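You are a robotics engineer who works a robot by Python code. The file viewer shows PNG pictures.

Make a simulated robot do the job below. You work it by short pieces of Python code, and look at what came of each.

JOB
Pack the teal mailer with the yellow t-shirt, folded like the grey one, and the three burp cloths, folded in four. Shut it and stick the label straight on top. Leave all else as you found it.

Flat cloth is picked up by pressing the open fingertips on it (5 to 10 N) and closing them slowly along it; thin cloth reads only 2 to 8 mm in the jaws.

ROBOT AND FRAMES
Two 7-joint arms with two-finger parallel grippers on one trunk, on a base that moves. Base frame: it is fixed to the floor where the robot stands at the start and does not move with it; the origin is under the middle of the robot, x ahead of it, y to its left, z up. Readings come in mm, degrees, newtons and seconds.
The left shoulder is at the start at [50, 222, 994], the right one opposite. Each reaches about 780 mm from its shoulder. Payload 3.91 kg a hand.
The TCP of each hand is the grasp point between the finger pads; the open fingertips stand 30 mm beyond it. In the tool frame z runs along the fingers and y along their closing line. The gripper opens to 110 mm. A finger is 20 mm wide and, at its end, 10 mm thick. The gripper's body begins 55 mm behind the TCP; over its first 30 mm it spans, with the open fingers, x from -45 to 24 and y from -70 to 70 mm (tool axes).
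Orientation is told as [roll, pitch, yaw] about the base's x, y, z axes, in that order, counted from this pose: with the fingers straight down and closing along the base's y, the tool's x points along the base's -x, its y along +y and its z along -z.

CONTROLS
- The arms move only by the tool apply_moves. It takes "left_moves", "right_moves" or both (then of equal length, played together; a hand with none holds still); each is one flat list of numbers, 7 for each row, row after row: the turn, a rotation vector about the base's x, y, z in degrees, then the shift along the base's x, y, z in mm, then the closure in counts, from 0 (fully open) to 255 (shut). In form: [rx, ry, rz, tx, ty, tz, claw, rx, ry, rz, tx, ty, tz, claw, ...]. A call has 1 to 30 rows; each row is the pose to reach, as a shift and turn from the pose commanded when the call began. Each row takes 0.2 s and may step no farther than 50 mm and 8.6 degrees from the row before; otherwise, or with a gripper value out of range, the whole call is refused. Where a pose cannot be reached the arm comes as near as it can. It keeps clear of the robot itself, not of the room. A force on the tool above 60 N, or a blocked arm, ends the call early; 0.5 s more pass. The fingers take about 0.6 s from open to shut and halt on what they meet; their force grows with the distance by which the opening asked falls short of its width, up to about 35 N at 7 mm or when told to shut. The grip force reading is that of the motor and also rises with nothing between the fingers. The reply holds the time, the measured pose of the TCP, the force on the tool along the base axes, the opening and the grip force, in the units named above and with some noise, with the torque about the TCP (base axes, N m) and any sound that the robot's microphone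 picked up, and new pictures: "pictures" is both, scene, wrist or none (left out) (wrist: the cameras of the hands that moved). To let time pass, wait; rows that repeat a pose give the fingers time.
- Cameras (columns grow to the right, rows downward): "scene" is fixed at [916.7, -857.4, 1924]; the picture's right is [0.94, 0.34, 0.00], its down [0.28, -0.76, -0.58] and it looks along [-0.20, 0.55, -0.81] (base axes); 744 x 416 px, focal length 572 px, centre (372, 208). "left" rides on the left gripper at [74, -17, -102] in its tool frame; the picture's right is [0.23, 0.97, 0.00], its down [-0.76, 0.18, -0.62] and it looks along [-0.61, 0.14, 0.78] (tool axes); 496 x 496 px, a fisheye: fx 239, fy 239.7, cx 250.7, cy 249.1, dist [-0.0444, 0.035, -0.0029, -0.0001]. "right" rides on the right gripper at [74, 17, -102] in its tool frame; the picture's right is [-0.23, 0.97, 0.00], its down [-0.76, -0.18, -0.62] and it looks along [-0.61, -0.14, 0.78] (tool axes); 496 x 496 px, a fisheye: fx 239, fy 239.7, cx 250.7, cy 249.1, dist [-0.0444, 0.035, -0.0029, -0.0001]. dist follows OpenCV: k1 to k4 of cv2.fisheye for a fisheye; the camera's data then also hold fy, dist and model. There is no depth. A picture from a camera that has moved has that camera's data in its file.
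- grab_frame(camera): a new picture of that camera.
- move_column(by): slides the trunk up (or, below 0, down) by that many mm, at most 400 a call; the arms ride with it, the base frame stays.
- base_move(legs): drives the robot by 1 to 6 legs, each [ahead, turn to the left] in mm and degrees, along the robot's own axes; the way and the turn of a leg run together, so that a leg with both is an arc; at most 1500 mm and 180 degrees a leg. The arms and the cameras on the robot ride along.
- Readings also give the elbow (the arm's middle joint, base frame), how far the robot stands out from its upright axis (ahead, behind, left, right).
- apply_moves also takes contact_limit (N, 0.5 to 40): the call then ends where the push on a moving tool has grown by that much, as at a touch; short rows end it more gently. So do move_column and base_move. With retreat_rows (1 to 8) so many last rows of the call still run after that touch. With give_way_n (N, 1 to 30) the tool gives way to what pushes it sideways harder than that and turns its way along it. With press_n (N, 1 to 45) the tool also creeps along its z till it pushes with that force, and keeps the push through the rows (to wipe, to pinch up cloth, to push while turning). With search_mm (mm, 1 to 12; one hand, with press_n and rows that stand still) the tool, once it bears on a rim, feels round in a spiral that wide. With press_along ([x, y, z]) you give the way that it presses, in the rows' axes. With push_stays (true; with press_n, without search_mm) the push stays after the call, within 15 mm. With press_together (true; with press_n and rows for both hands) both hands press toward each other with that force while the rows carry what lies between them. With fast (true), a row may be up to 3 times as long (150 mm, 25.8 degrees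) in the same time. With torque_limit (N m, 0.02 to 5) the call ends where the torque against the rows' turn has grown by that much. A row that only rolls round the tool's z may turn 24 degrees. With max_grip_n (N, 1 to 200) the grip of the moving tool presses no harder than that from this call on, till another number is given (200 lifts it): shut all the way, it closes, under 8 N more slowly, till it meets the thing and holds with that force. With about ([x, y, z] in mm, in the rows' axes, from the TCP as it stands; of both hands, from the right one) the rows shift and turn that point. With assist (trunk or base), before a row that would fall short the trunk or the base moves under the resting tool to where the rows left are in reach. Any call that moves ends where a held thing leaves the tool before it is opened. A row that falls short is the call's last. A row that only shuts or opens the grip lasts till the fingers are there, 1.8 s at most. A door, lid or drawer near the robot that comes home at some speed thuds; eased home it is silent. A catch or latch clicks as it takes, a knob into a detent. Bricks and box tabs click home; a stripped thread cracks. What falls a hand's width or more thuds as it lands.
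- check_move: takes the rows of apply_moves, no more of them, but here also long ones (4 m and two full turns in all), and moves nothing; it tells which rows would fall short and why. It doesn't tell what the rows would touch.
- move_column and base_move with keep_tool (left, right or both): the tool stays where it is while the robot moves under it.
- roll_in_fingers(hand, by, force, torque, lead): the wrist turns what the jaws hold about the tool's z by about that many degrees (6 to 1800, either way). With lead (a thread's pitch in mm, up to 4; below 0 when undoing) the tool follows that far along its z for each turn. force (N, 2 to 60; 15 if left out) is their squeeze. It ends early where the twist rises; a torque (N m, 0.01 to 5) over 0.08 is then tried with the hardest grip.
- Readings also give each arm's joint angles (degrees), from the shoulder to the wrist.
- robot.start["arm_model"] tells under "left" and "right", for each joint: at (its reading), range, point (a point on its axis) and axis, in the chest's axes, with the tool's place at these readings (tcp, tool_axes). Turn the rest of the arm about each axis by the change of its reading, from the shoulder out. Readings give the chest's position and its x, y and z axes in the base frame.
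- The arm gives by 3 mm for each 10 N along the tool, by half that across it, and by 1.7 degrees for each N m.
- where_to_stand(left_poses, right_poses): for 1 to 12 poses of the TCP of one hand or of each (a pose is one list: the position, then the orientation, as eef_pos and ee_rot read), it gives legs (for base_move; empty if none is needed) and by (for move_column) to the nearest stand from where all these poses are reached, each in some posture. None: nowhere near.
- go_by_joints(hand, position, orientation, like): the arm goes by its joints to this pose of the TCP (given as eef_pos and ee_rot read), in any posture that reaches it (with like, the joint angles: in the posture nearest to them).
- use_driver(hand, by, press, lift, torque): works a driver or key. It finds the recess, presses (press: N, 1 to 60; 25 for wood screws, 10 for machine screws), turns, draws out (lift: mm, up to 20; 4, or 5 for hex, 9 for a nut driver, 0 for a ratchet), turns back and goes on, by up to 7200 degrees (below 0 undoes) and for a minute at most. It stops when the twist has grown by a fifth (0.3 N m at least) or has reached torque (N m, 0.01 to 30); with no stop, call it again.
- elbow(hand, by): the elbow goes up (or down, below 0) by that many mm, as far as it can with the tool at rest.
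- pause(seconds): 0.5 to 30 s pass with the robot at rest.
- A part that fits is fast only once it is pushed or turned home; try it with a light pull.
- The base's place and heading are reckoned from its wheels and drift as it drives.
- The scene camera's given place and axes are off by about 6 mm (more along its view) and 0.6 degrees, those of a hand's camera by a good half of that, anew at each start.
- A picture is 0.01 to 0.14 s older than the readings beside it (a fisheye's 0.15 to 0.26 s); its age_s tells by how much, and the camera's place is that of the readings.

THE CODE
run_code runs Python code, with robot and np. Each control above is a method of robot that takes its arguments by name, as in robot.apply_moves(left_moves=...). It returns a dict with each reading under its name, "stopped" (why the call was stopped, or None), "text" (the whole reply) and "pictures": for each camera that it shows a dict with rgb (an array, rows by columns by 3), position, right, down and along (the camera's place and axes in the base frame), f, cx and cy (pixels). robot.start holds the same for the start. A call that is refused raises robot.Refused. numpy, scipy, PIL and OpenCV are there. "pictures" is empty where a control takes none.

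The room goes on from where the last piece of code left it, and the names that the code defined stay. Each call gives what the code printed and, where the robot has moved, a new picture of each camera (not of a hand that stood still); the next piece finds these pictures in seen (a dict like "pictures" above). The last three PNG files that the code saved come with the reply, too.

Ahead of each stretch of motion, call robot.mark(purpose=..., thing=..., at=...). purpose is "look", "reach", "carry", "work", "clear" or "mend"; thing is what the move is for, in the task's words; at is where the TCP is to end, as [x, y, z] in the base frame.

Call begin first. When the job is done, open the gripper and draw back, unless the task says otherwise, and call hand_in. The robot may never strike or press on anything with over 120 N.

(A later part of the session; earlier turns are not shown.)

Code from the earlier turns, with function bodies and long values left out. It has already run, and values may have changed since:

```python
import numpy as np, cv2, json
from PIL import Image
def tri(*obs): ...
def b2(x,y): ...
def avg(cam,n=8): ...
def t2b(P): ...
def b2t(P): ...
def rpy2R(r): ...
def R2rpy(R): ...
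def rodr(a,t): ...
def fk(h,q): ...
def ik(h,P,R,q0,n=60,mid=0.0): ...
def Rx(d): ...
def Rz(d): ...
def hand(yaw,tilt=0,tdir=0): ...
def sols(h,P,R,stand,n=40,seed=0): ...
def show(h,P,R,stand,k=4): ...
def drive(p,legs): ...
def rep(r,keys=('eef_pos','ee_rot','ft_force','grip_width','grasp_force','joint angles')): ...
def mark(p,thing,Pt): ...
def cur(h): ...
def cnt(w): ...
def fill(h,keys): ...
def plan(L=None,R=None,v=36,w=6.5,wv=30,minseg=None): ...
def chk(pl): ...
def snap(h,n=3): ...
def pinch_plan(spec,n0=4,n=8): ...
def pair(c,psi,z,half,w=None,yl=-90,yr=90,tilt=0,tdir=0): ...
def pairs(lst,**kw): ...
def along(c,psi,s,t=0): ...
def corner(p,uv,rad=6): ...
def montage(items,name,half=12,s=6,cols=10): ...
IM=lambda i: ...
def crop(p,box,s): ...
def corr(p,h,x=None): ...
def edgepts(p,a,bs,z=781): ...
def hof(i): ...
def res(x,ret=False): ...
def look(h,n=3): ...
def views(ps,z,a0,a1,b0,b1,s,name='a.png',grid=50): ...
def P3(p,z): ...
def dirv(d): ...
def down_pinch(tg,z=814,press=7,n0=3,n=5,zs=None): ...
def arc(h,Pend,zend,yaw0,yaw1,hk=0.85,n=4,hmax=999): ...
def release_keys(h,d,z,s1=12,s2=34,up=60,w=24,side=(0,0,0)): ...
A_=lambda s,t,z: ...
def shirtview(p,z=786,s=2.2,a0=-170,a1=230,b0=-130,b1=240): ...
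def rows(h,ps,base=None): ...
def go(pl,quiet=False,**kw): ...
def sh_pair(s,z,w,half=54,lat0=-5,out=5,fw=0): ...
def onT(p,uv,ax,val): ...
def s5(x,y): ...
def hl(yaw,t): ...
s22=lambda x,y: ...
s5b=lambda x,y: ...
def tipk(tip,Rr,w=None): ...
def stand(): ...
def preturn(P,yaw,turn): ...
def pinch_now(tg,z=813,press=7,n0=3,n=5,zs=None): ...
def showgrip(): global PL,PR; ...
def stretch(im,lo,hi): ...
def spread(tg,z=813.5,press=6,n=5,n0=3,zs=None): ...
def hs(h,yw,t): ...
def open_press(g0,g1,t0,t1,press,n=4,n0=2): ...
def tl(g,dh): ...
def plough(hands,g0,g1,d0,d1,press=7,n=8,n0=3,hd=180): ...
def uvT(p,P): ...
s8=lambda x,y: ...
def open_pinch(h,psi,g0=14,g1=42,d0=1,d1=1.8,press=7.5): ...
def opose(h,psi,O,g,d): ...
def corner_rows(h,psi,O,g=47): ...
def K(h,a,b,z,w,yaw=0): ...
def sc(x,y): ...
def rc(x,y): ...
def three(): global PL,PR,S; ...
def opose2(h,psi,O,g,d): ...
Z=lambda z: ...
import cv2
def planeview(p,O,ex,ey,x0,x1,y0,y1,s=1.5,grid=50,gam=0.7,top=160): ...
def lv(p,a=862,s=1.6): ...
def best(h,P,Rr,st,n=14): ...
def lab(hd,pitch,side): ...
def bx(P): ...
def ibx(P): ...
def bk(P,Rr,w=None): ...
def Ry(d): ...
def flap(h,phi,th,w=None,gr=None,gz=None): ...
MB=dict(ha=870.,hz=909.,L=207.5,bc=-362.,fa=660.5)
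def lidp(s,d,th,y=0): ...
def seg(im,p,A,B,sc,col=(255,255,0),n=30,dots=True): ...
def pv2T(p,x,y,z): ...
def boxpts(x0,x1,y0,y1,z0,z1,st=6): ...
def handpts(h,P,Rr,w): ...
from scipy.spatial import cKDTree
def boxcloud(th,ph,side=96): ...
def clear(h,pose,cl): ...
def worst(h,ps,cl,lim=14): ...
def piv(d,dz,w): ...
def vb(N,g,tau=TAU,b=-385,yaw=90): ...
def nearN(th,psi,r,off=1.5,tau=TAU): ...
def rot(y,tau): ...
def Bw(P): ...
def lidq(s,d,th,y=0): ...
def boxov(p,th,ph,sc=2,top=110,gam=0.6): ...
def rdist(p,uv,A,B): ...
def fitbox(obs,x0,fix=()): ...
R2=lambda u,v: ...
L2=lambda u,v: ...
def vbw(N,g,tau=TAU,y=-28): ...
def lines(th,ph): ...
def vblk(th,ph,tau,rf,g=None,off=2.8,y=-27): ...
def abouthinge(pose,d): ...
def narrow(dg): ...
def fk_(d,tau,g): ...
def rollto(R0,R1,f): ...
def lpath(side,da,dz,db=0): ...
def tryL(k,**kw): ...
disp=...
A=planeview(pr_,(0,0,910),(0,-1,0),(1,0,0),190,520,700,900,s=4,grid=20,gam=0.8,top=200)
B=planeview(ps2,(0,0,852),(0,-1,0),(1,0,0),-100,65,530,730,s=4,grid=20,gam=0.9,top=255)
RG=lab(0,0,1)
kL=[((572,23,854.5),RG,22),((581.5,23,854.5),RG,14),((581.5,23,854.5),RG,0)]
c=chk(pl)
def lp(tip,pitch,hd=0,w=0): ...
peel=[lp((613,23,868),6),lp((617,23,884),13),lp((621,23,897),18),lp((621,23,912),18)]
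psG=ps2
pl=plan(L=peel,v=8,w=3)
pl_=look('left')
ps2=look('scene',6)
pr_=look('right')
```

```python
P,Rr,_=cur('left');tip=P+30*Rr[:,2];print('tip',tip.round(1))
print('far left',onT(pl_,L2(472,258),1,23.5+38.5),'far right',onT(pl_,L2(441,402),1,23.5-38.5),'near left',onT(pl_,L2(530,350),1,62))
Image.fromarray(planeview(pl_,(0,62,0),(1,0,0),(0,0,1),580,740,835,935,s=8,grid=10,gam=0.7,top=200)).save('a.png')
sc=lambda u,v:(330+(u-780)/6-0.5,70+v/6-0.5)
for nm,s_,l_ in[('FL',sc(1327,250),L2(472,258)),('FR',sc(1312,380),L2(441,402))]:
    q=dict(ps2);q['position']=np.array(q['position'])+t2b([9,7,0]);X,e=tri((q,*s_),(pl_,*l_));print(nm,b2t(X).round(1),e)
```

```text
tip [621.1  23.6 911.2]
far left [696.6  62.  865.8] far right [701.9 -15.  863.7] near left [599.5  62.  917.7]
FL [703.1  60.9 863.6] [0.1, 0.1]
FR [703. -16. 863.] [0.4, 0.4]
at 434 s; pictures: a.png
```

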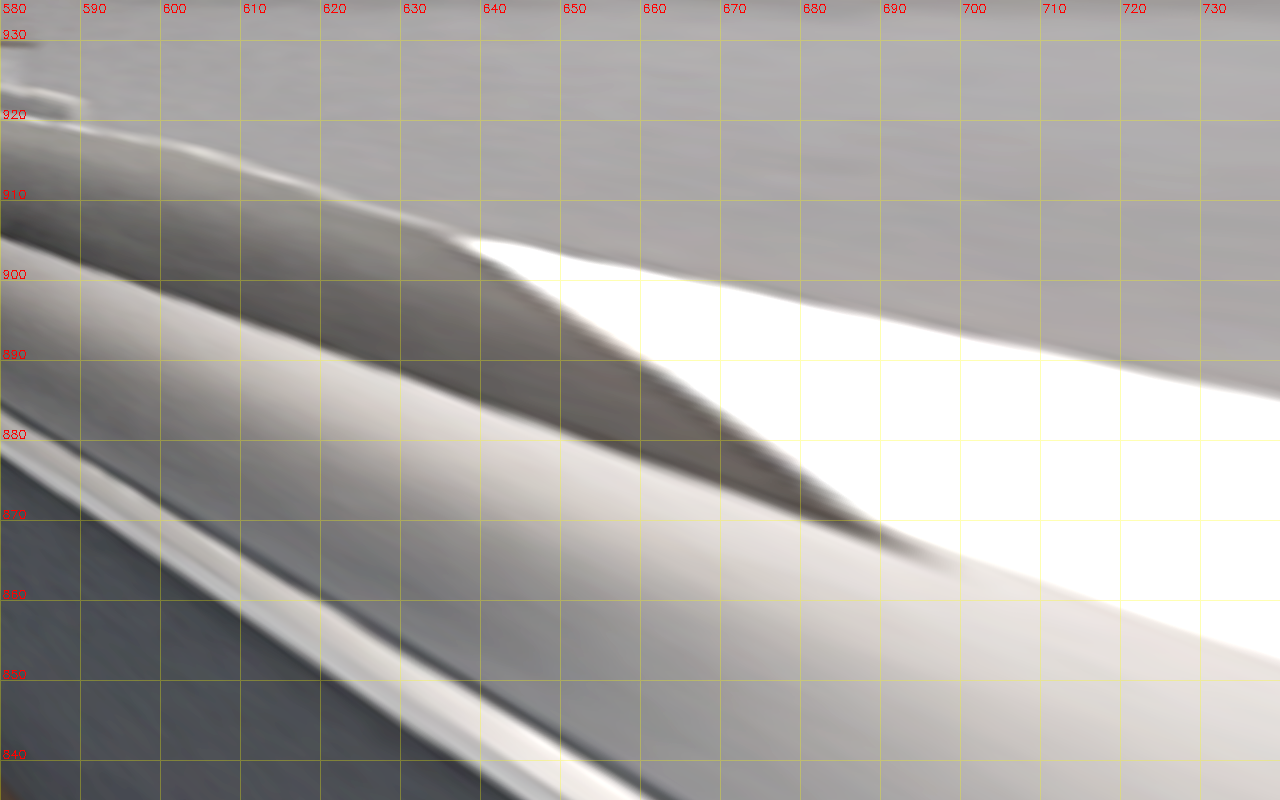

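```python
kL=[lp((626,5,945),17),lp((660,-130,990),15,0.5),lp((728,-300,990),15,1.4),lp((745,-361,975),15,1.7)]
pl=plan(L=kL,v=34,w=5);c=chk(pl)
HR=cKDTree(np.vstack(list(handpts('right',*cur('right')).values())))
print([round(HR.query(np.vstack(list(handpts('left',*p).values())))[0].min()) for p in pl['left']],[min(clear('left',p,{k:disp[k] for k in('box','disp','table')}).values()) for p in pl['left']])
if c.get('every row is in reach') is not None:
    mark('carry','label',lp((741,-362,928),15,1.7)[0])
    r=go(pl)
    robot.grab_frame(camera='right')
    pl_=look('left');ps2=look('scene',6);pr_=look('right',5)
    Image.fromarray(np.hstack([crop(pl_,(0,0,496,496),2),crop(pr_,(0,0,496,496),2)])).save('a.png')
    Image.fromarray(planeview(pl_,(0,-361+38.5,0),(1,0,0),(0,0,1),700,860,895,995,s=8,grid=10,gam=0.7,top=200)).save('b.png')
```

```text
check 14 rows: every row is in reach
[337, 319, 293, 261, 227, 195, 165, 135, 107, 80, 62, 58, 53, 52] [68, 86, 99, 112, 118, 96, 74, 64, 64, 64, 55, 47, 36, 29]
t 436.9 stopped None base [299.9, -255.6, 13.3] chest [299.5, -256.8, 1203.9]
   left T [ 716.1 -362.3  982.6] F [1.6 1.5 1.3] w 0.0 g 34.7 q [ 62.   5. -97. 100. -13. -96.   6.] el [ 545.  -80. 1062.]
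   right T [ 800.2 -384.4 1029.5] F [-1.3  0.7 -1.3] w 41.7 g 0.0 q [ 107.   18. -115.   79.   94.  -65. -119.] el [ 571. -605. 1281.]
   > left joints allow a turn about the tool's z of: [230.0, -180.0] | stops so far: 1
at 437 s; pictures: scene, left, a.png, b.png
```

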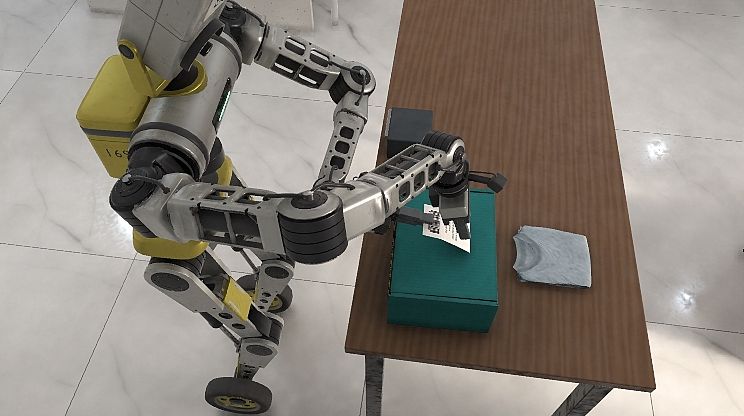

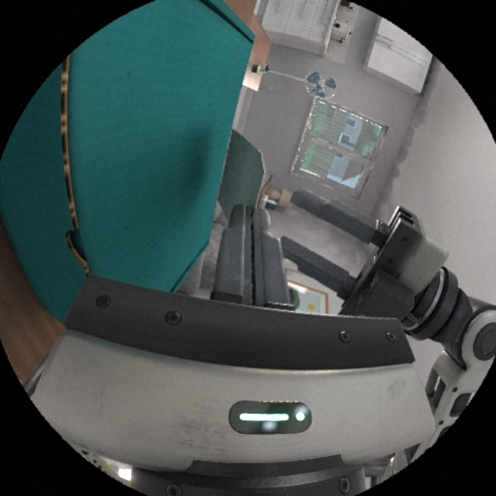

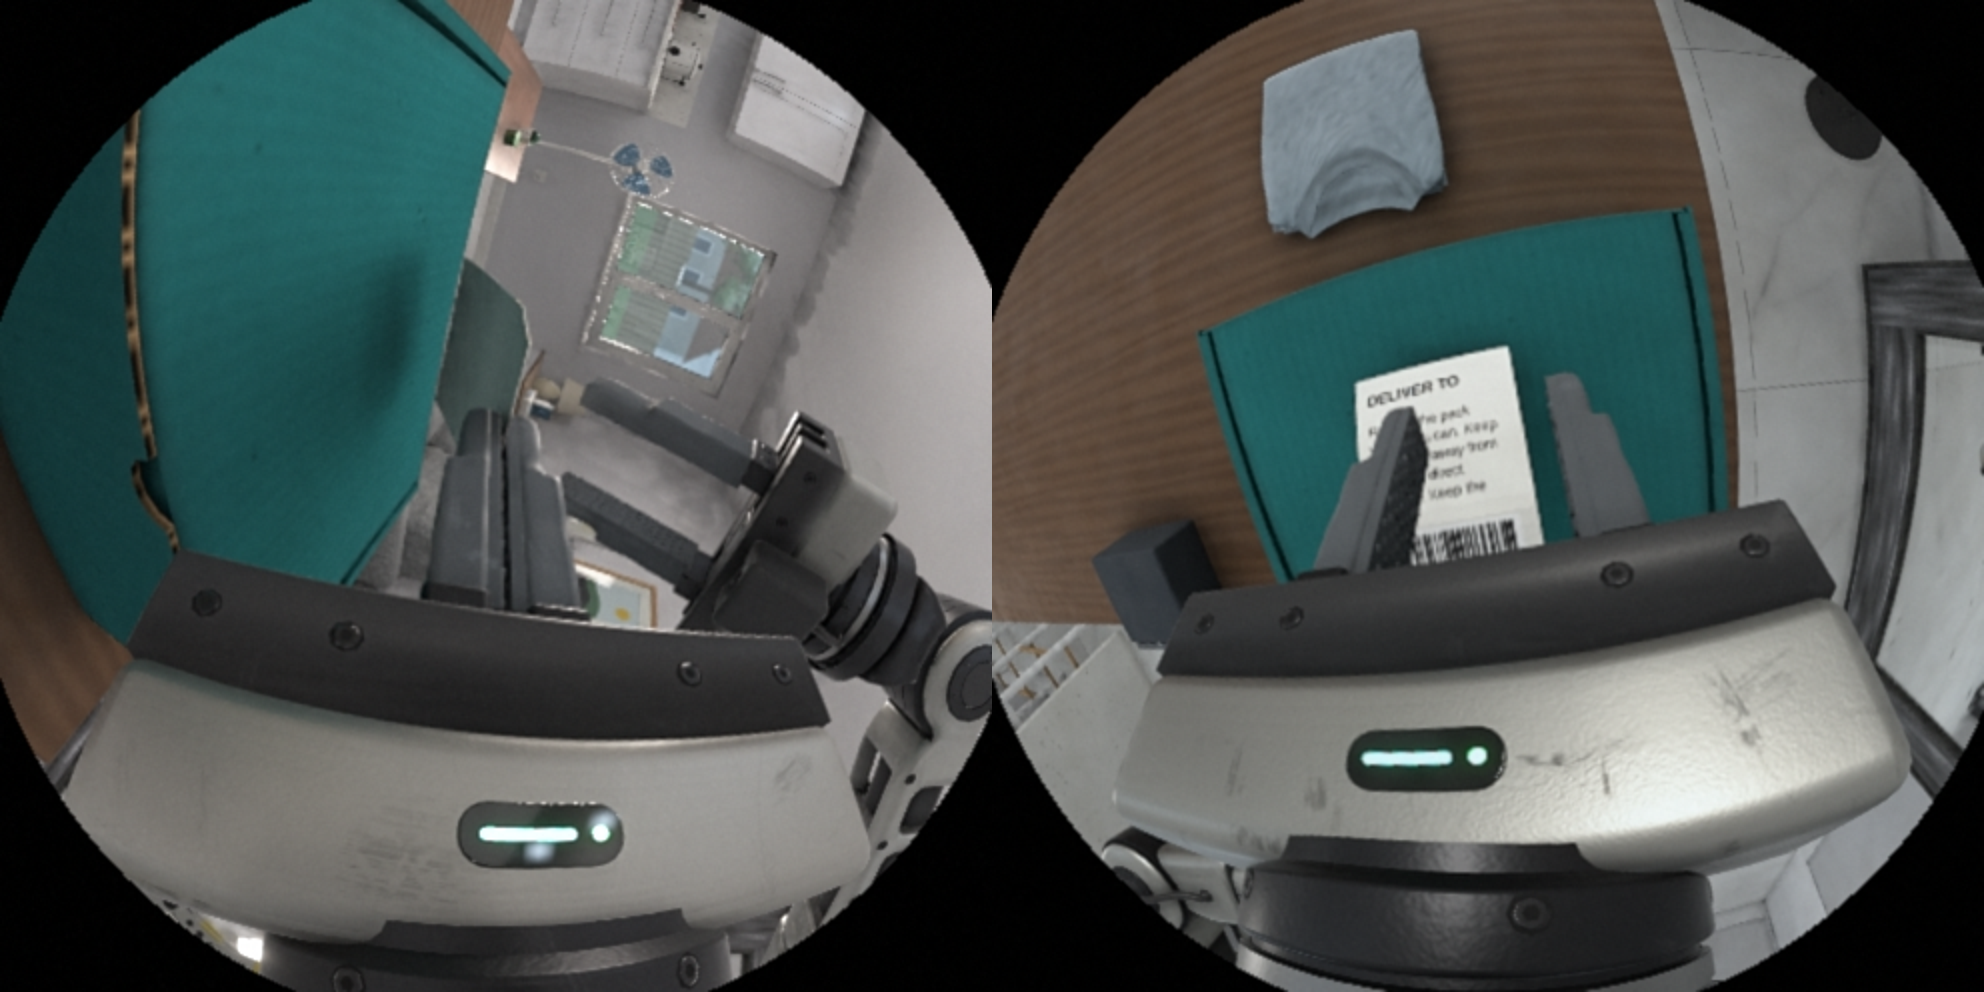

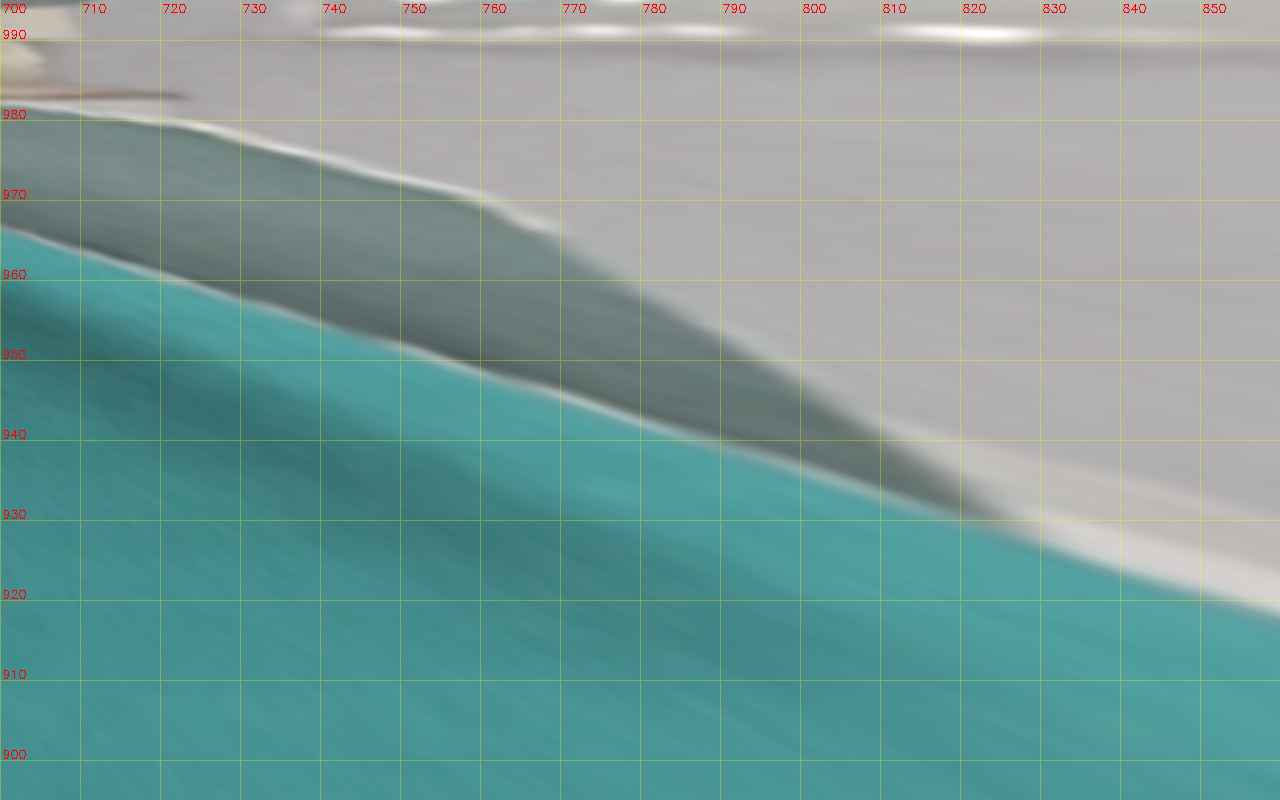

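```python
for nm,r_,l_ in[('FL',R2(1356,381),L2(465,257)),('FR',R2(1508,346),L2(436,400))]:
    X,e=tri((pr_,*r_),(pl_,*l_));print(nm,b2t(X).round(1),e)
def edgefit(im,x0,y1,s,xs,ylo,yhi,ch):
    out=[]
    for x in xs:
        u=int((x-x0)*s);col=ch[int((y1-yhi)*s):int((y1-ylo)*s),u-6:u+6].mean(1);g=np.abs(np.gradient(cv2.GaussianBlur(col[:,None],(1,0),0.1,sigmaY=2)[:,0]))
        i=g.argmax();wv=g[max(0,i-5):i+6];out.append(yhi-((np.arange(max(0,i-5),max(0,i-5)+len(wv))*wv).sum()/wv.sum())/s)
    k=np.polyfit(xs,out,1);return np.degrees(np.arctan(k[0])).round(2),np.polyval(k,np.mean(xs)).round(1)
A=planeview(pr_,(0,0,930),(0,-1,0),(1,0,0),300,420,760,850,s=6,grid=0,gam=1,top=255)
print('label far edge',edgefit(A,300,850,6,np.arange(326,394,4),818,838,A[...,0].astype(float)))
B=planeview(pr_,(0,0,911),(0,-1,0),(1,0,0),200,520,700,900,s=4,grid=0,gam=1,top=255)
print('lid back edge',edgefit(B,200,900,4,np.arange(240,480,8),870,897,B[...,0].astype(float)-B[...,1]))
Image.fromarray(planeview(pr_,(0,0,930),(0,-1,0),(1,0,0),200,520,700,900,s=4,grid=20,gam=0.8,top=220)).save('a.png')
C=planeview(pl_,(0,0,910),(0,-1,0),(1,0,0),200,420,650,900,s=4,grid=20,gam=0.8,top=200);Image.fromarray(C).save('b.png')
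```

```text
FL [ 825.7 -320.6  930. ] [1.6, 1.6]
FR [ 826.2 -395.1  930.1] [1.1, 1.1]
label far edge (np.float64(1.23), np.float64(826.6))
lid back edge (np.float64(0.97), np.float64(883.6))
at 437 s; pictures: a.png, b.png
```

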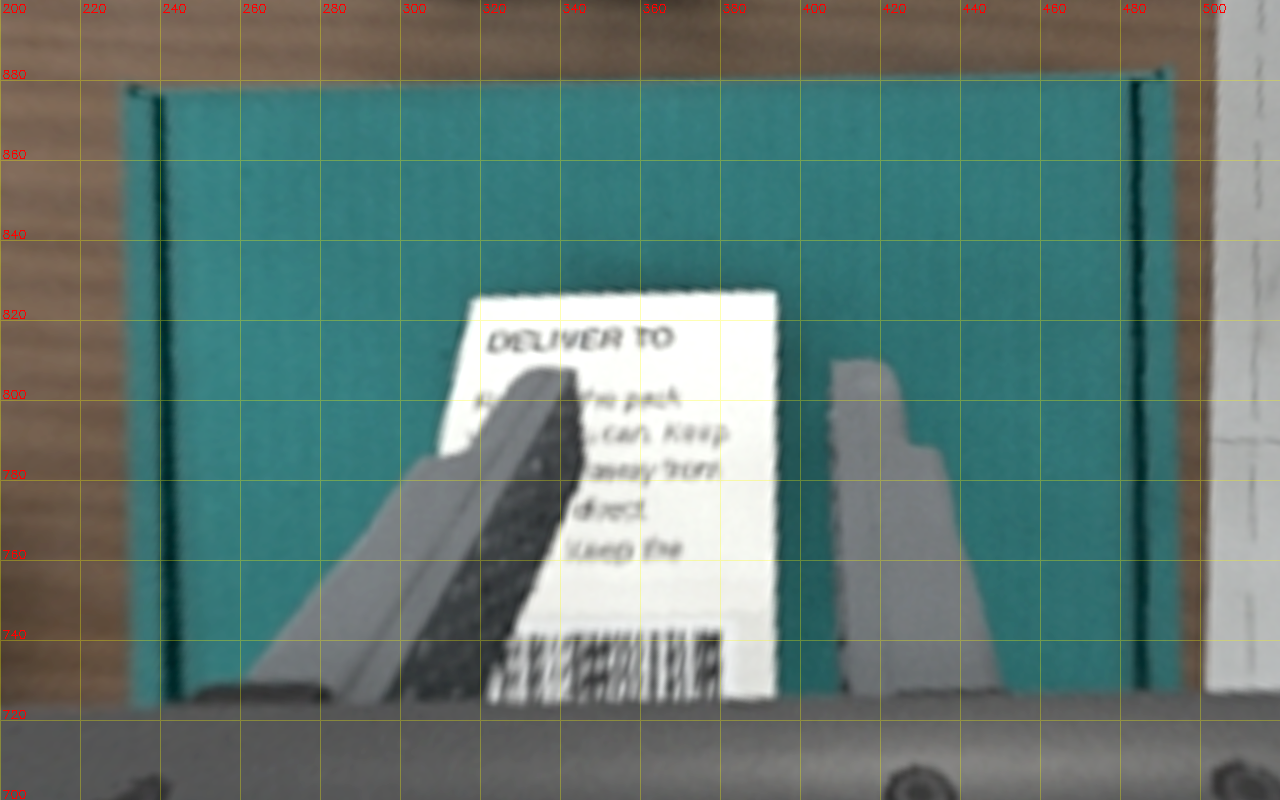

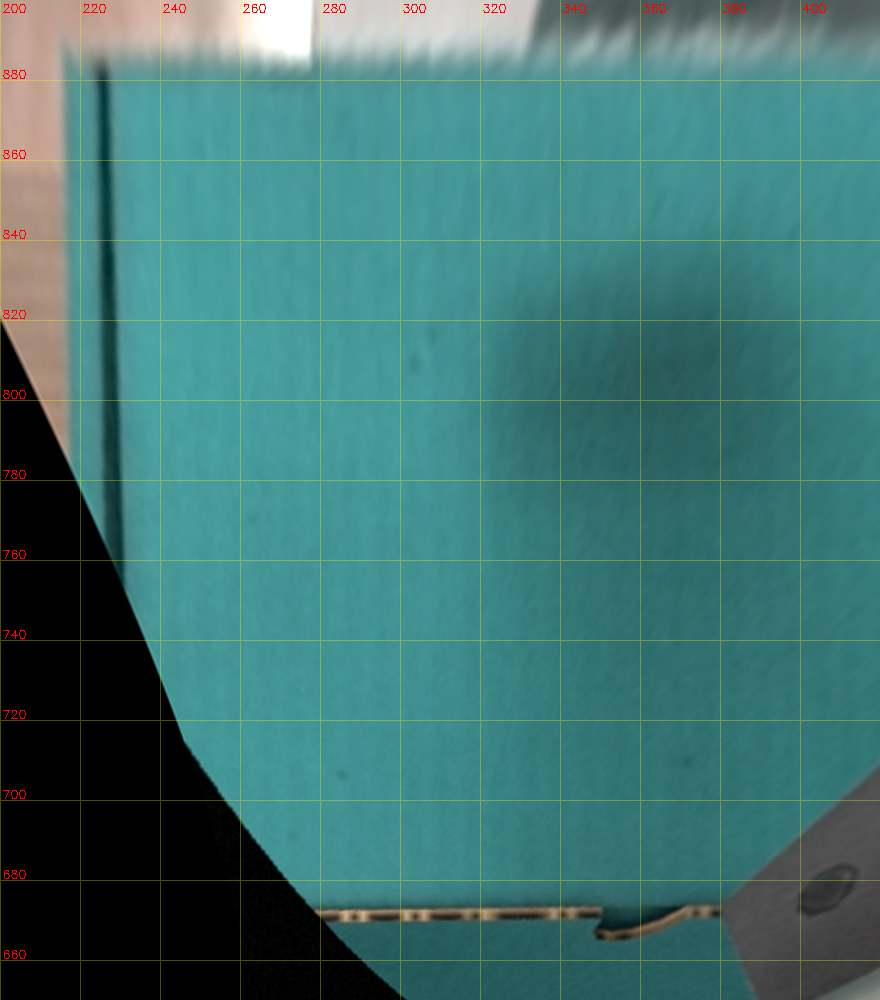

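```python
RW=Rz(1.3)@Ry(-18)@hand(180)
kL=[lp((750,-361.8,957),15,1.5),lp((744.5,-362,941),15,1.5),lp((741.5,-362,928),15,1.5)]
kR=[tipk((815,-375,985),RW,40),tipk((824,-362,955),RW,40),tipk((828,-358.5,925),RW,40)]
pl=plan(L=kL,R=kR,v=14,w=5);c=chk(pl)
print([round(cKDTree(np.vstack(list(handpts('right',*q).values()))).query(np.vstack(list(handpts('left',*p).values())))[0].min()) for p,q in zip(pl['left'],pl['right'])],[min(clear('left',p,{k:disp[k] for k in('box','table')}).values()) for p in pl['left']])
if c.get('every row is in reach') is not None:
    mark('carry','label',kL[-1][0])
    r=go(pl)
    pl_=look('left');ps2=look('scene',6);pr_=look('right',5)
    Image.fromarray(np.hstack([crop(pl_,(0,0,496,496),2),crop(pr_,(0,0,496,496),2)])).save('a.png')
    Image.fromarray(planeview(pl_,(0,-361+38.5,0),(1,0,0),(0,0,1),700,860,895,945,s=8,grid=10,gam=0.7,top=200)).save('b.png')
    Image.fromarray(planeview(pr_,(0,0,911),(0,-1,0),(1,0,0),200,520,740,900,s=4,grid=20,gam=0.8,top=220)).save('c.png')
```

```text
check 7 rows: every row is in reach
[52, 54, 57, 61, 57, 52, 49] [21, 17, 17, 17, 11, 5, 3]
t 438.8 stopped None base [299.9, -255.6, 13.3] chest [299.5, -256.9, 1204.5]
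   left T [ 712.2 -362.8  935.9] F [-0.7  0.4  0.9] w 0.0 g 35.2 q [  58.    5. -100.   94.  -18.  -93.   10.] el [ 532.  -84. 1041.]
   right T [ 818.3 -359.1  953.4] F [-1.8  1.6 -0.3] w 41.7 g 0.2 q [  98.   10. -118.   69.   90.  -58. -119.] el [ 586. -569. 1234.]
   > left joints allow a turn about the tool's z of: [230.0, -190.0] | right joints allow a turn about the tool's z of: [290.0, -50.0] | stops so far: 1
at 439 s; pictures: scene, right, left, a.png, b.png, c.png
```

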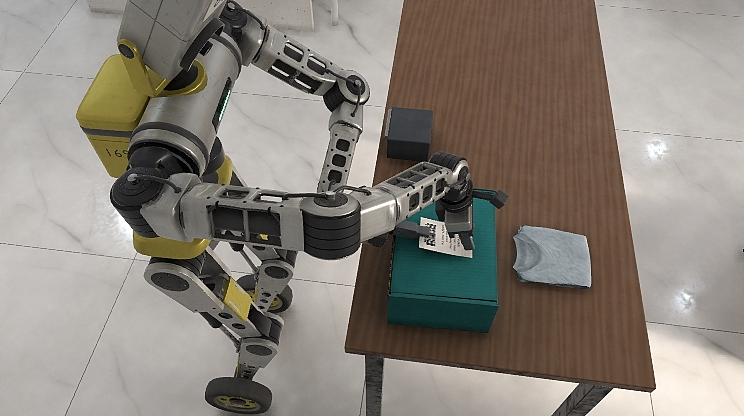

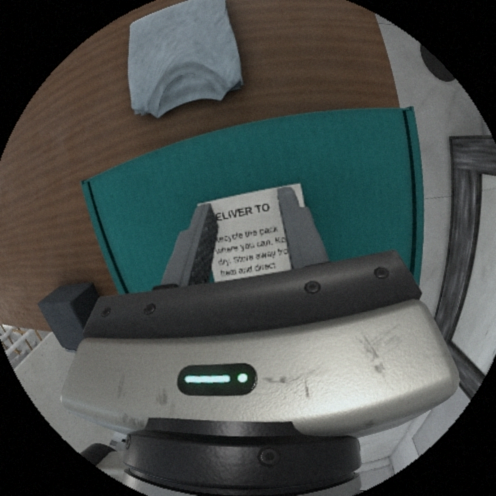

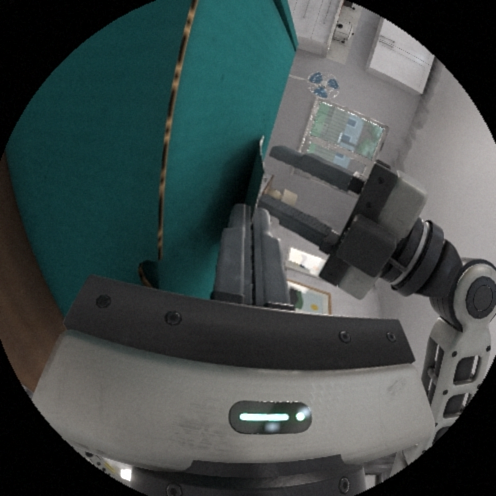

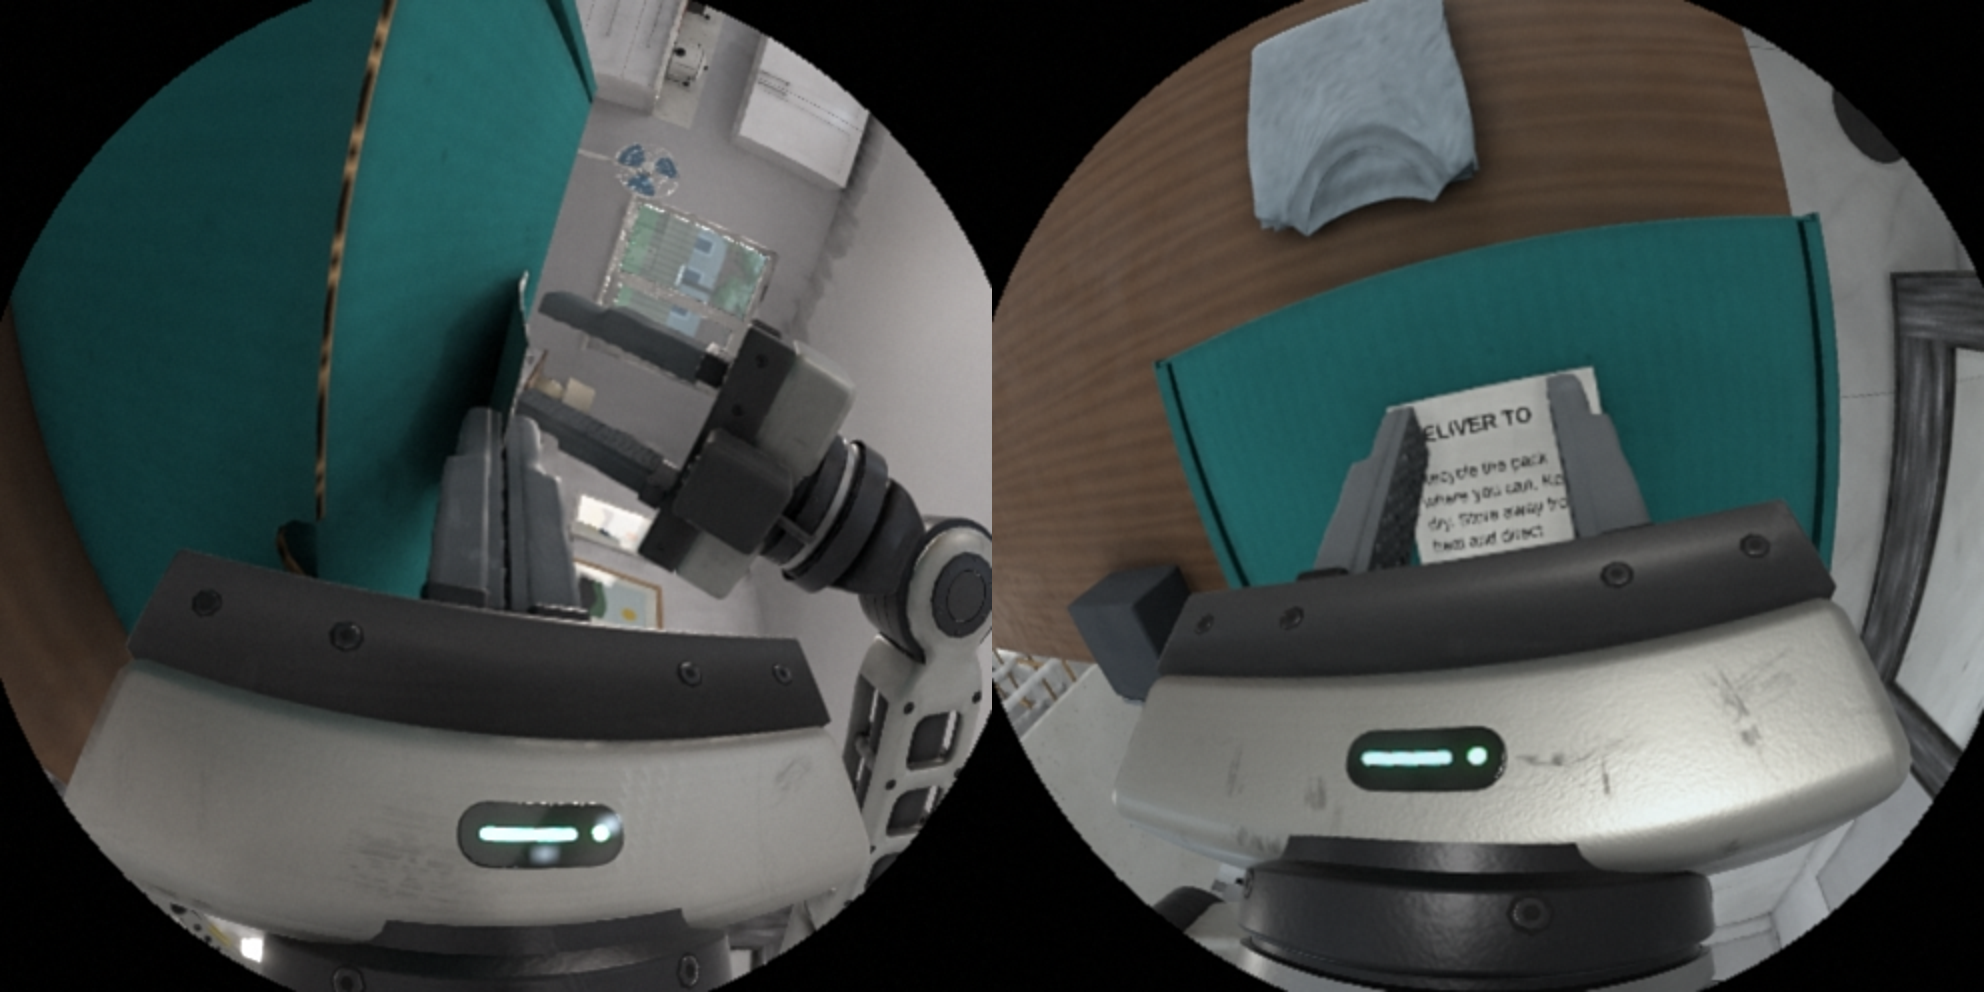

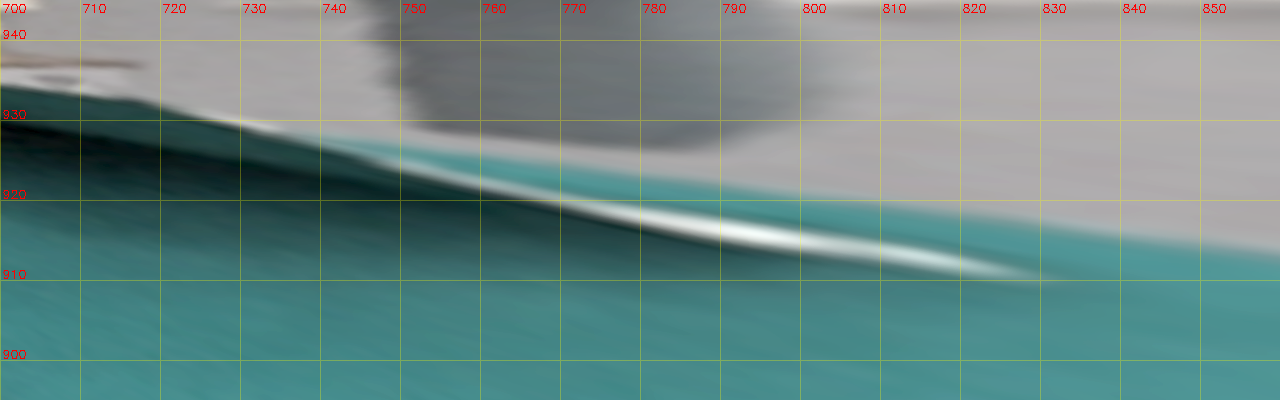

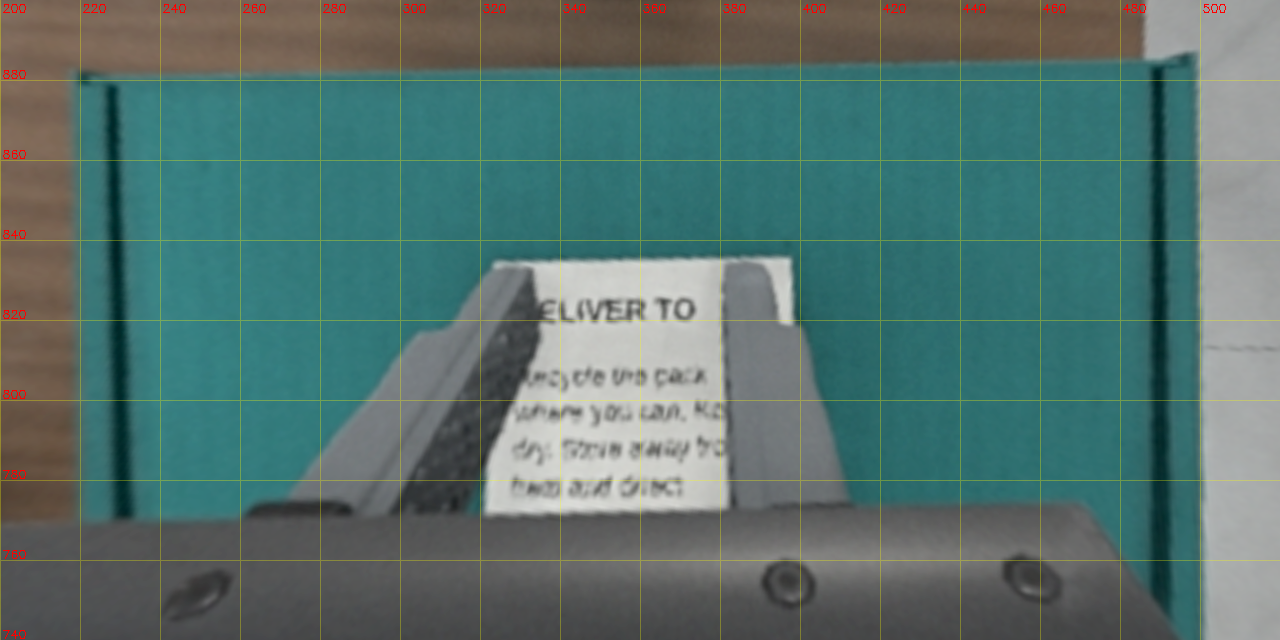

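```python
kR=[tipk((833.5,-359.5,917),RW,40),tipk((834,-359.5,905),RW,40)]
pl=plan(R=kR,v=4);c=chk(pl)
mark('work','label',tipk((834,-359.5,912),RW)[0])
r=go(pl,contact_limit=7)
P,Rr,_=cur('right');print('edge',(P+30*Rr[:,2]-10*Rr[:,0]).round(1))
pl_=look('left');pr_=look('right',5)
Image.fromarray(planeview(pl_,(0,-361+38.5,0),(1,0,0),(0,0,1),700,860,895,945,s=8,grid=10,gam=0.7,top=200)).save('b.png')
Image.fromarray(planeview(pr_,(0,0,910),(0,-1,0),(1,0,0),200,520,740,900,s=4,grid=20,gam=0.8,top=220)).save('c.png')
PL,RL,_=cur('left')
for hd,b_ in((1.3,-350),(-20,-345)):
    k=[(PL+[0,0,8],RL,14),lp((708,-363,944),15,1.5,14),lp((660,-357,945),15,(1.5+hd)/2,14),lp((655,b_,900),15,hd,14),lp((669,b_,888),15,hd,14)]
    print(hd,tryL(k,v=20))
```

```text
check 7 rows: every row is in reach
t 440.7 stopped stopped in row 7 (right hand): the force on the tool changed by as much as was asked; the commanded pose now lies on the row's line, as far along as the tool got base [299.9, -255.6, 13.3] chest [299.5, -256.9, 1204.5]
   left T [ 713.5 -362.5  935.7] F [-0.1  0.8  0.1] w 0.0 g 35.1 q [  58.    5. -100.   94.  -18.  -93.   10.] el [ 533.  -84. 1041.]
   right T [ 824.3 -358.8  940.9] F [ 0.9 -0.1  0.5] w 41.7 g 0.1 q [  95.   10. -117.   66.   90.  -58. -121.] el [ 587. -564. 1222.]
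   > right joints allow a turn about the tool's z of: [290.0, -50.0] | stops so far: 1 | stopped in row 7 (right hand): the force on the tool changed by as much as was asked; the commanded pose now lies on the row's line, as far along as the tool got
edge [ 824.  -358.8  909.3]
1.3 (9, 'every row is in reach')
-20 (10, 'every row is in reach')
at 441 s; pictures: scene, right, b.png, c.png
```

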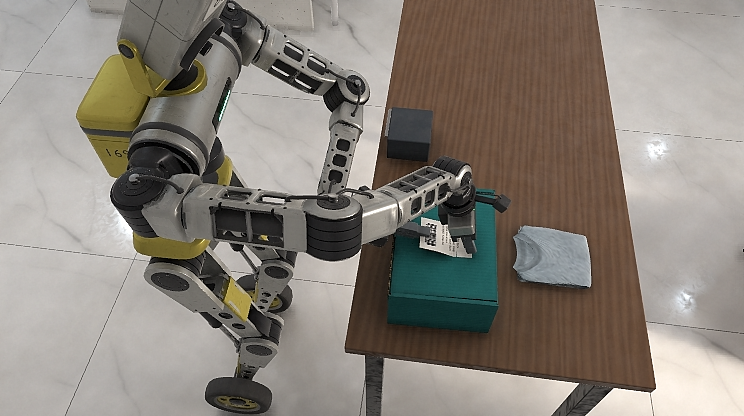

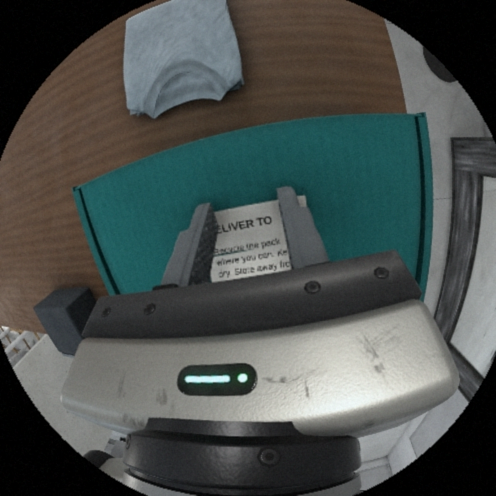

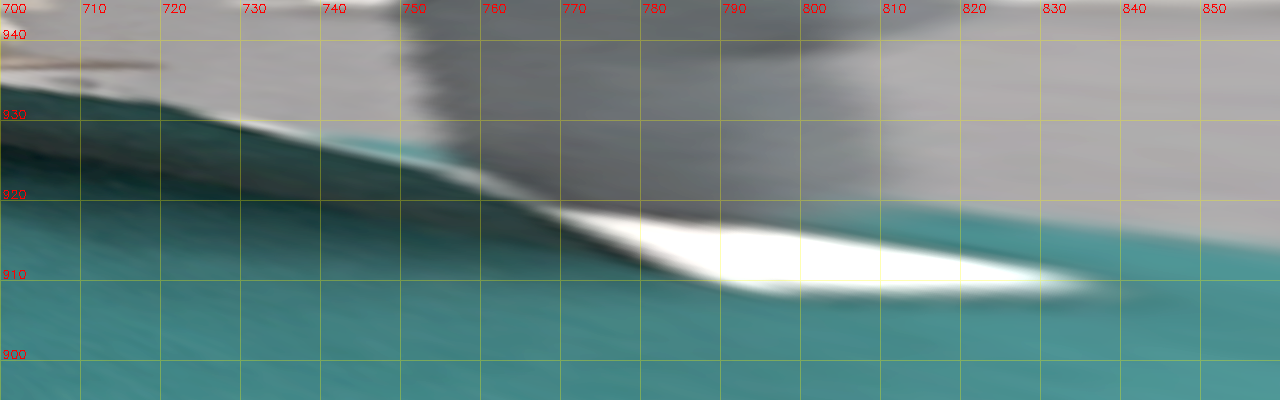

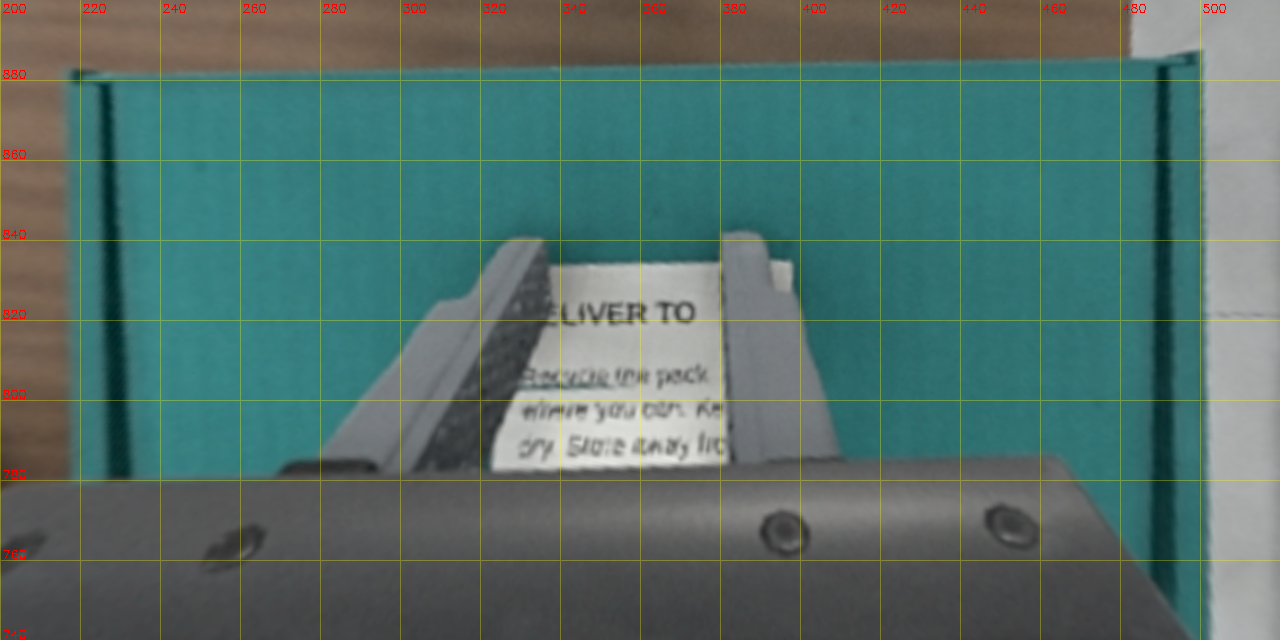

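```python
mark('work','label',cur('right')[0])
r=robot.apply_moves(right_moves=[0,0,0,0,0,0,cnt(40)]*3,press_n=7,press_along=[0,0,-1],push_stays=True);rep(r)
PL,RL,_=cur('left')
kL=[(PL+[0,0,8],RL,14),lp((708,-363,944),15,1.5,14),lp((662,-362,940),15,1.3,14),lp((652,-362,900),15,1.3,14),lp((664.5,-362,874),15,1.3,14)]
pl=plan(L=kL,v=22,wv=14);c=chk(pl)
bx_={'box':cKDTree(boxpts(670.5,883,-503,-208,781,910,3))}
print([min(clear('left',p,bx_).values()) for p in pl['left']])
if c.get('every row is in reach') is not None:
    mark('reach','mailer (front wall, to steady it)',kL[-1][0])
    r=go(pl)
    pl_=look('left');pr_=look('right',5);ps2=look('scene',4)
    Image.fromarray(np.hstack([crop(pl_,(0,0,496,496),2),crop(pr_,(0,0,496,496),2)])).save('a.png')
    Image.fromarray(crop(ps2,(360,160,520,345),6)).save('b.png')
```

```text
t 441.5 stopped None base [299.9, -255.6, 13.3] chest [298.8, -257.0, 1204.7]
   left T [ 713.5 -362.5  935.8] F [ 1.5  0.1 -0.4] w 0.0 g 35.0 q [  58.    5. -100.   94.  -18.  -93.   10.] el [ 533.  -84. 1042.]
   right T [ 824.1 -359.   940.8] F [-0.5  0.8  8.2] w 41.7 g 0.0 q [  95.   10. -117.   66.   90.  -58. -121.] el [ 587. -564. 1222.]
   > right joints allow a turn about the tool's z of: [290.0, -50.0] | stops so far: 1
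check 9 rows: every row is in reach
[2, 7, 12, 12, 17, 18, 16, 9, 2]
t 443.7 stopped None base [299.9, -255.6, 13.3] chest [298.9, -256.9, 1205.5]
   left T [ 635.1 -362.6  881.4] F [ 0.2 -0.3  1.2] w 14.0 g 0.1 q [  49.    3. -109.   95.  -26. -101.   16.] el [ 505.  -93. 1005.]
   right T [ 824.1 -359.   940.7] F [-0.2  1.9  6.4] w 41.7 g 0.1 q [  95.   10. -117.   66.   90.  -58. -121.] el [ 587. -564. 1222.]
   > left joints allow a turn about the tool's z of: [230.0, -180.0] | stops so far: 1
at 444 s; pictures: scene, left, a.png, b.png
```

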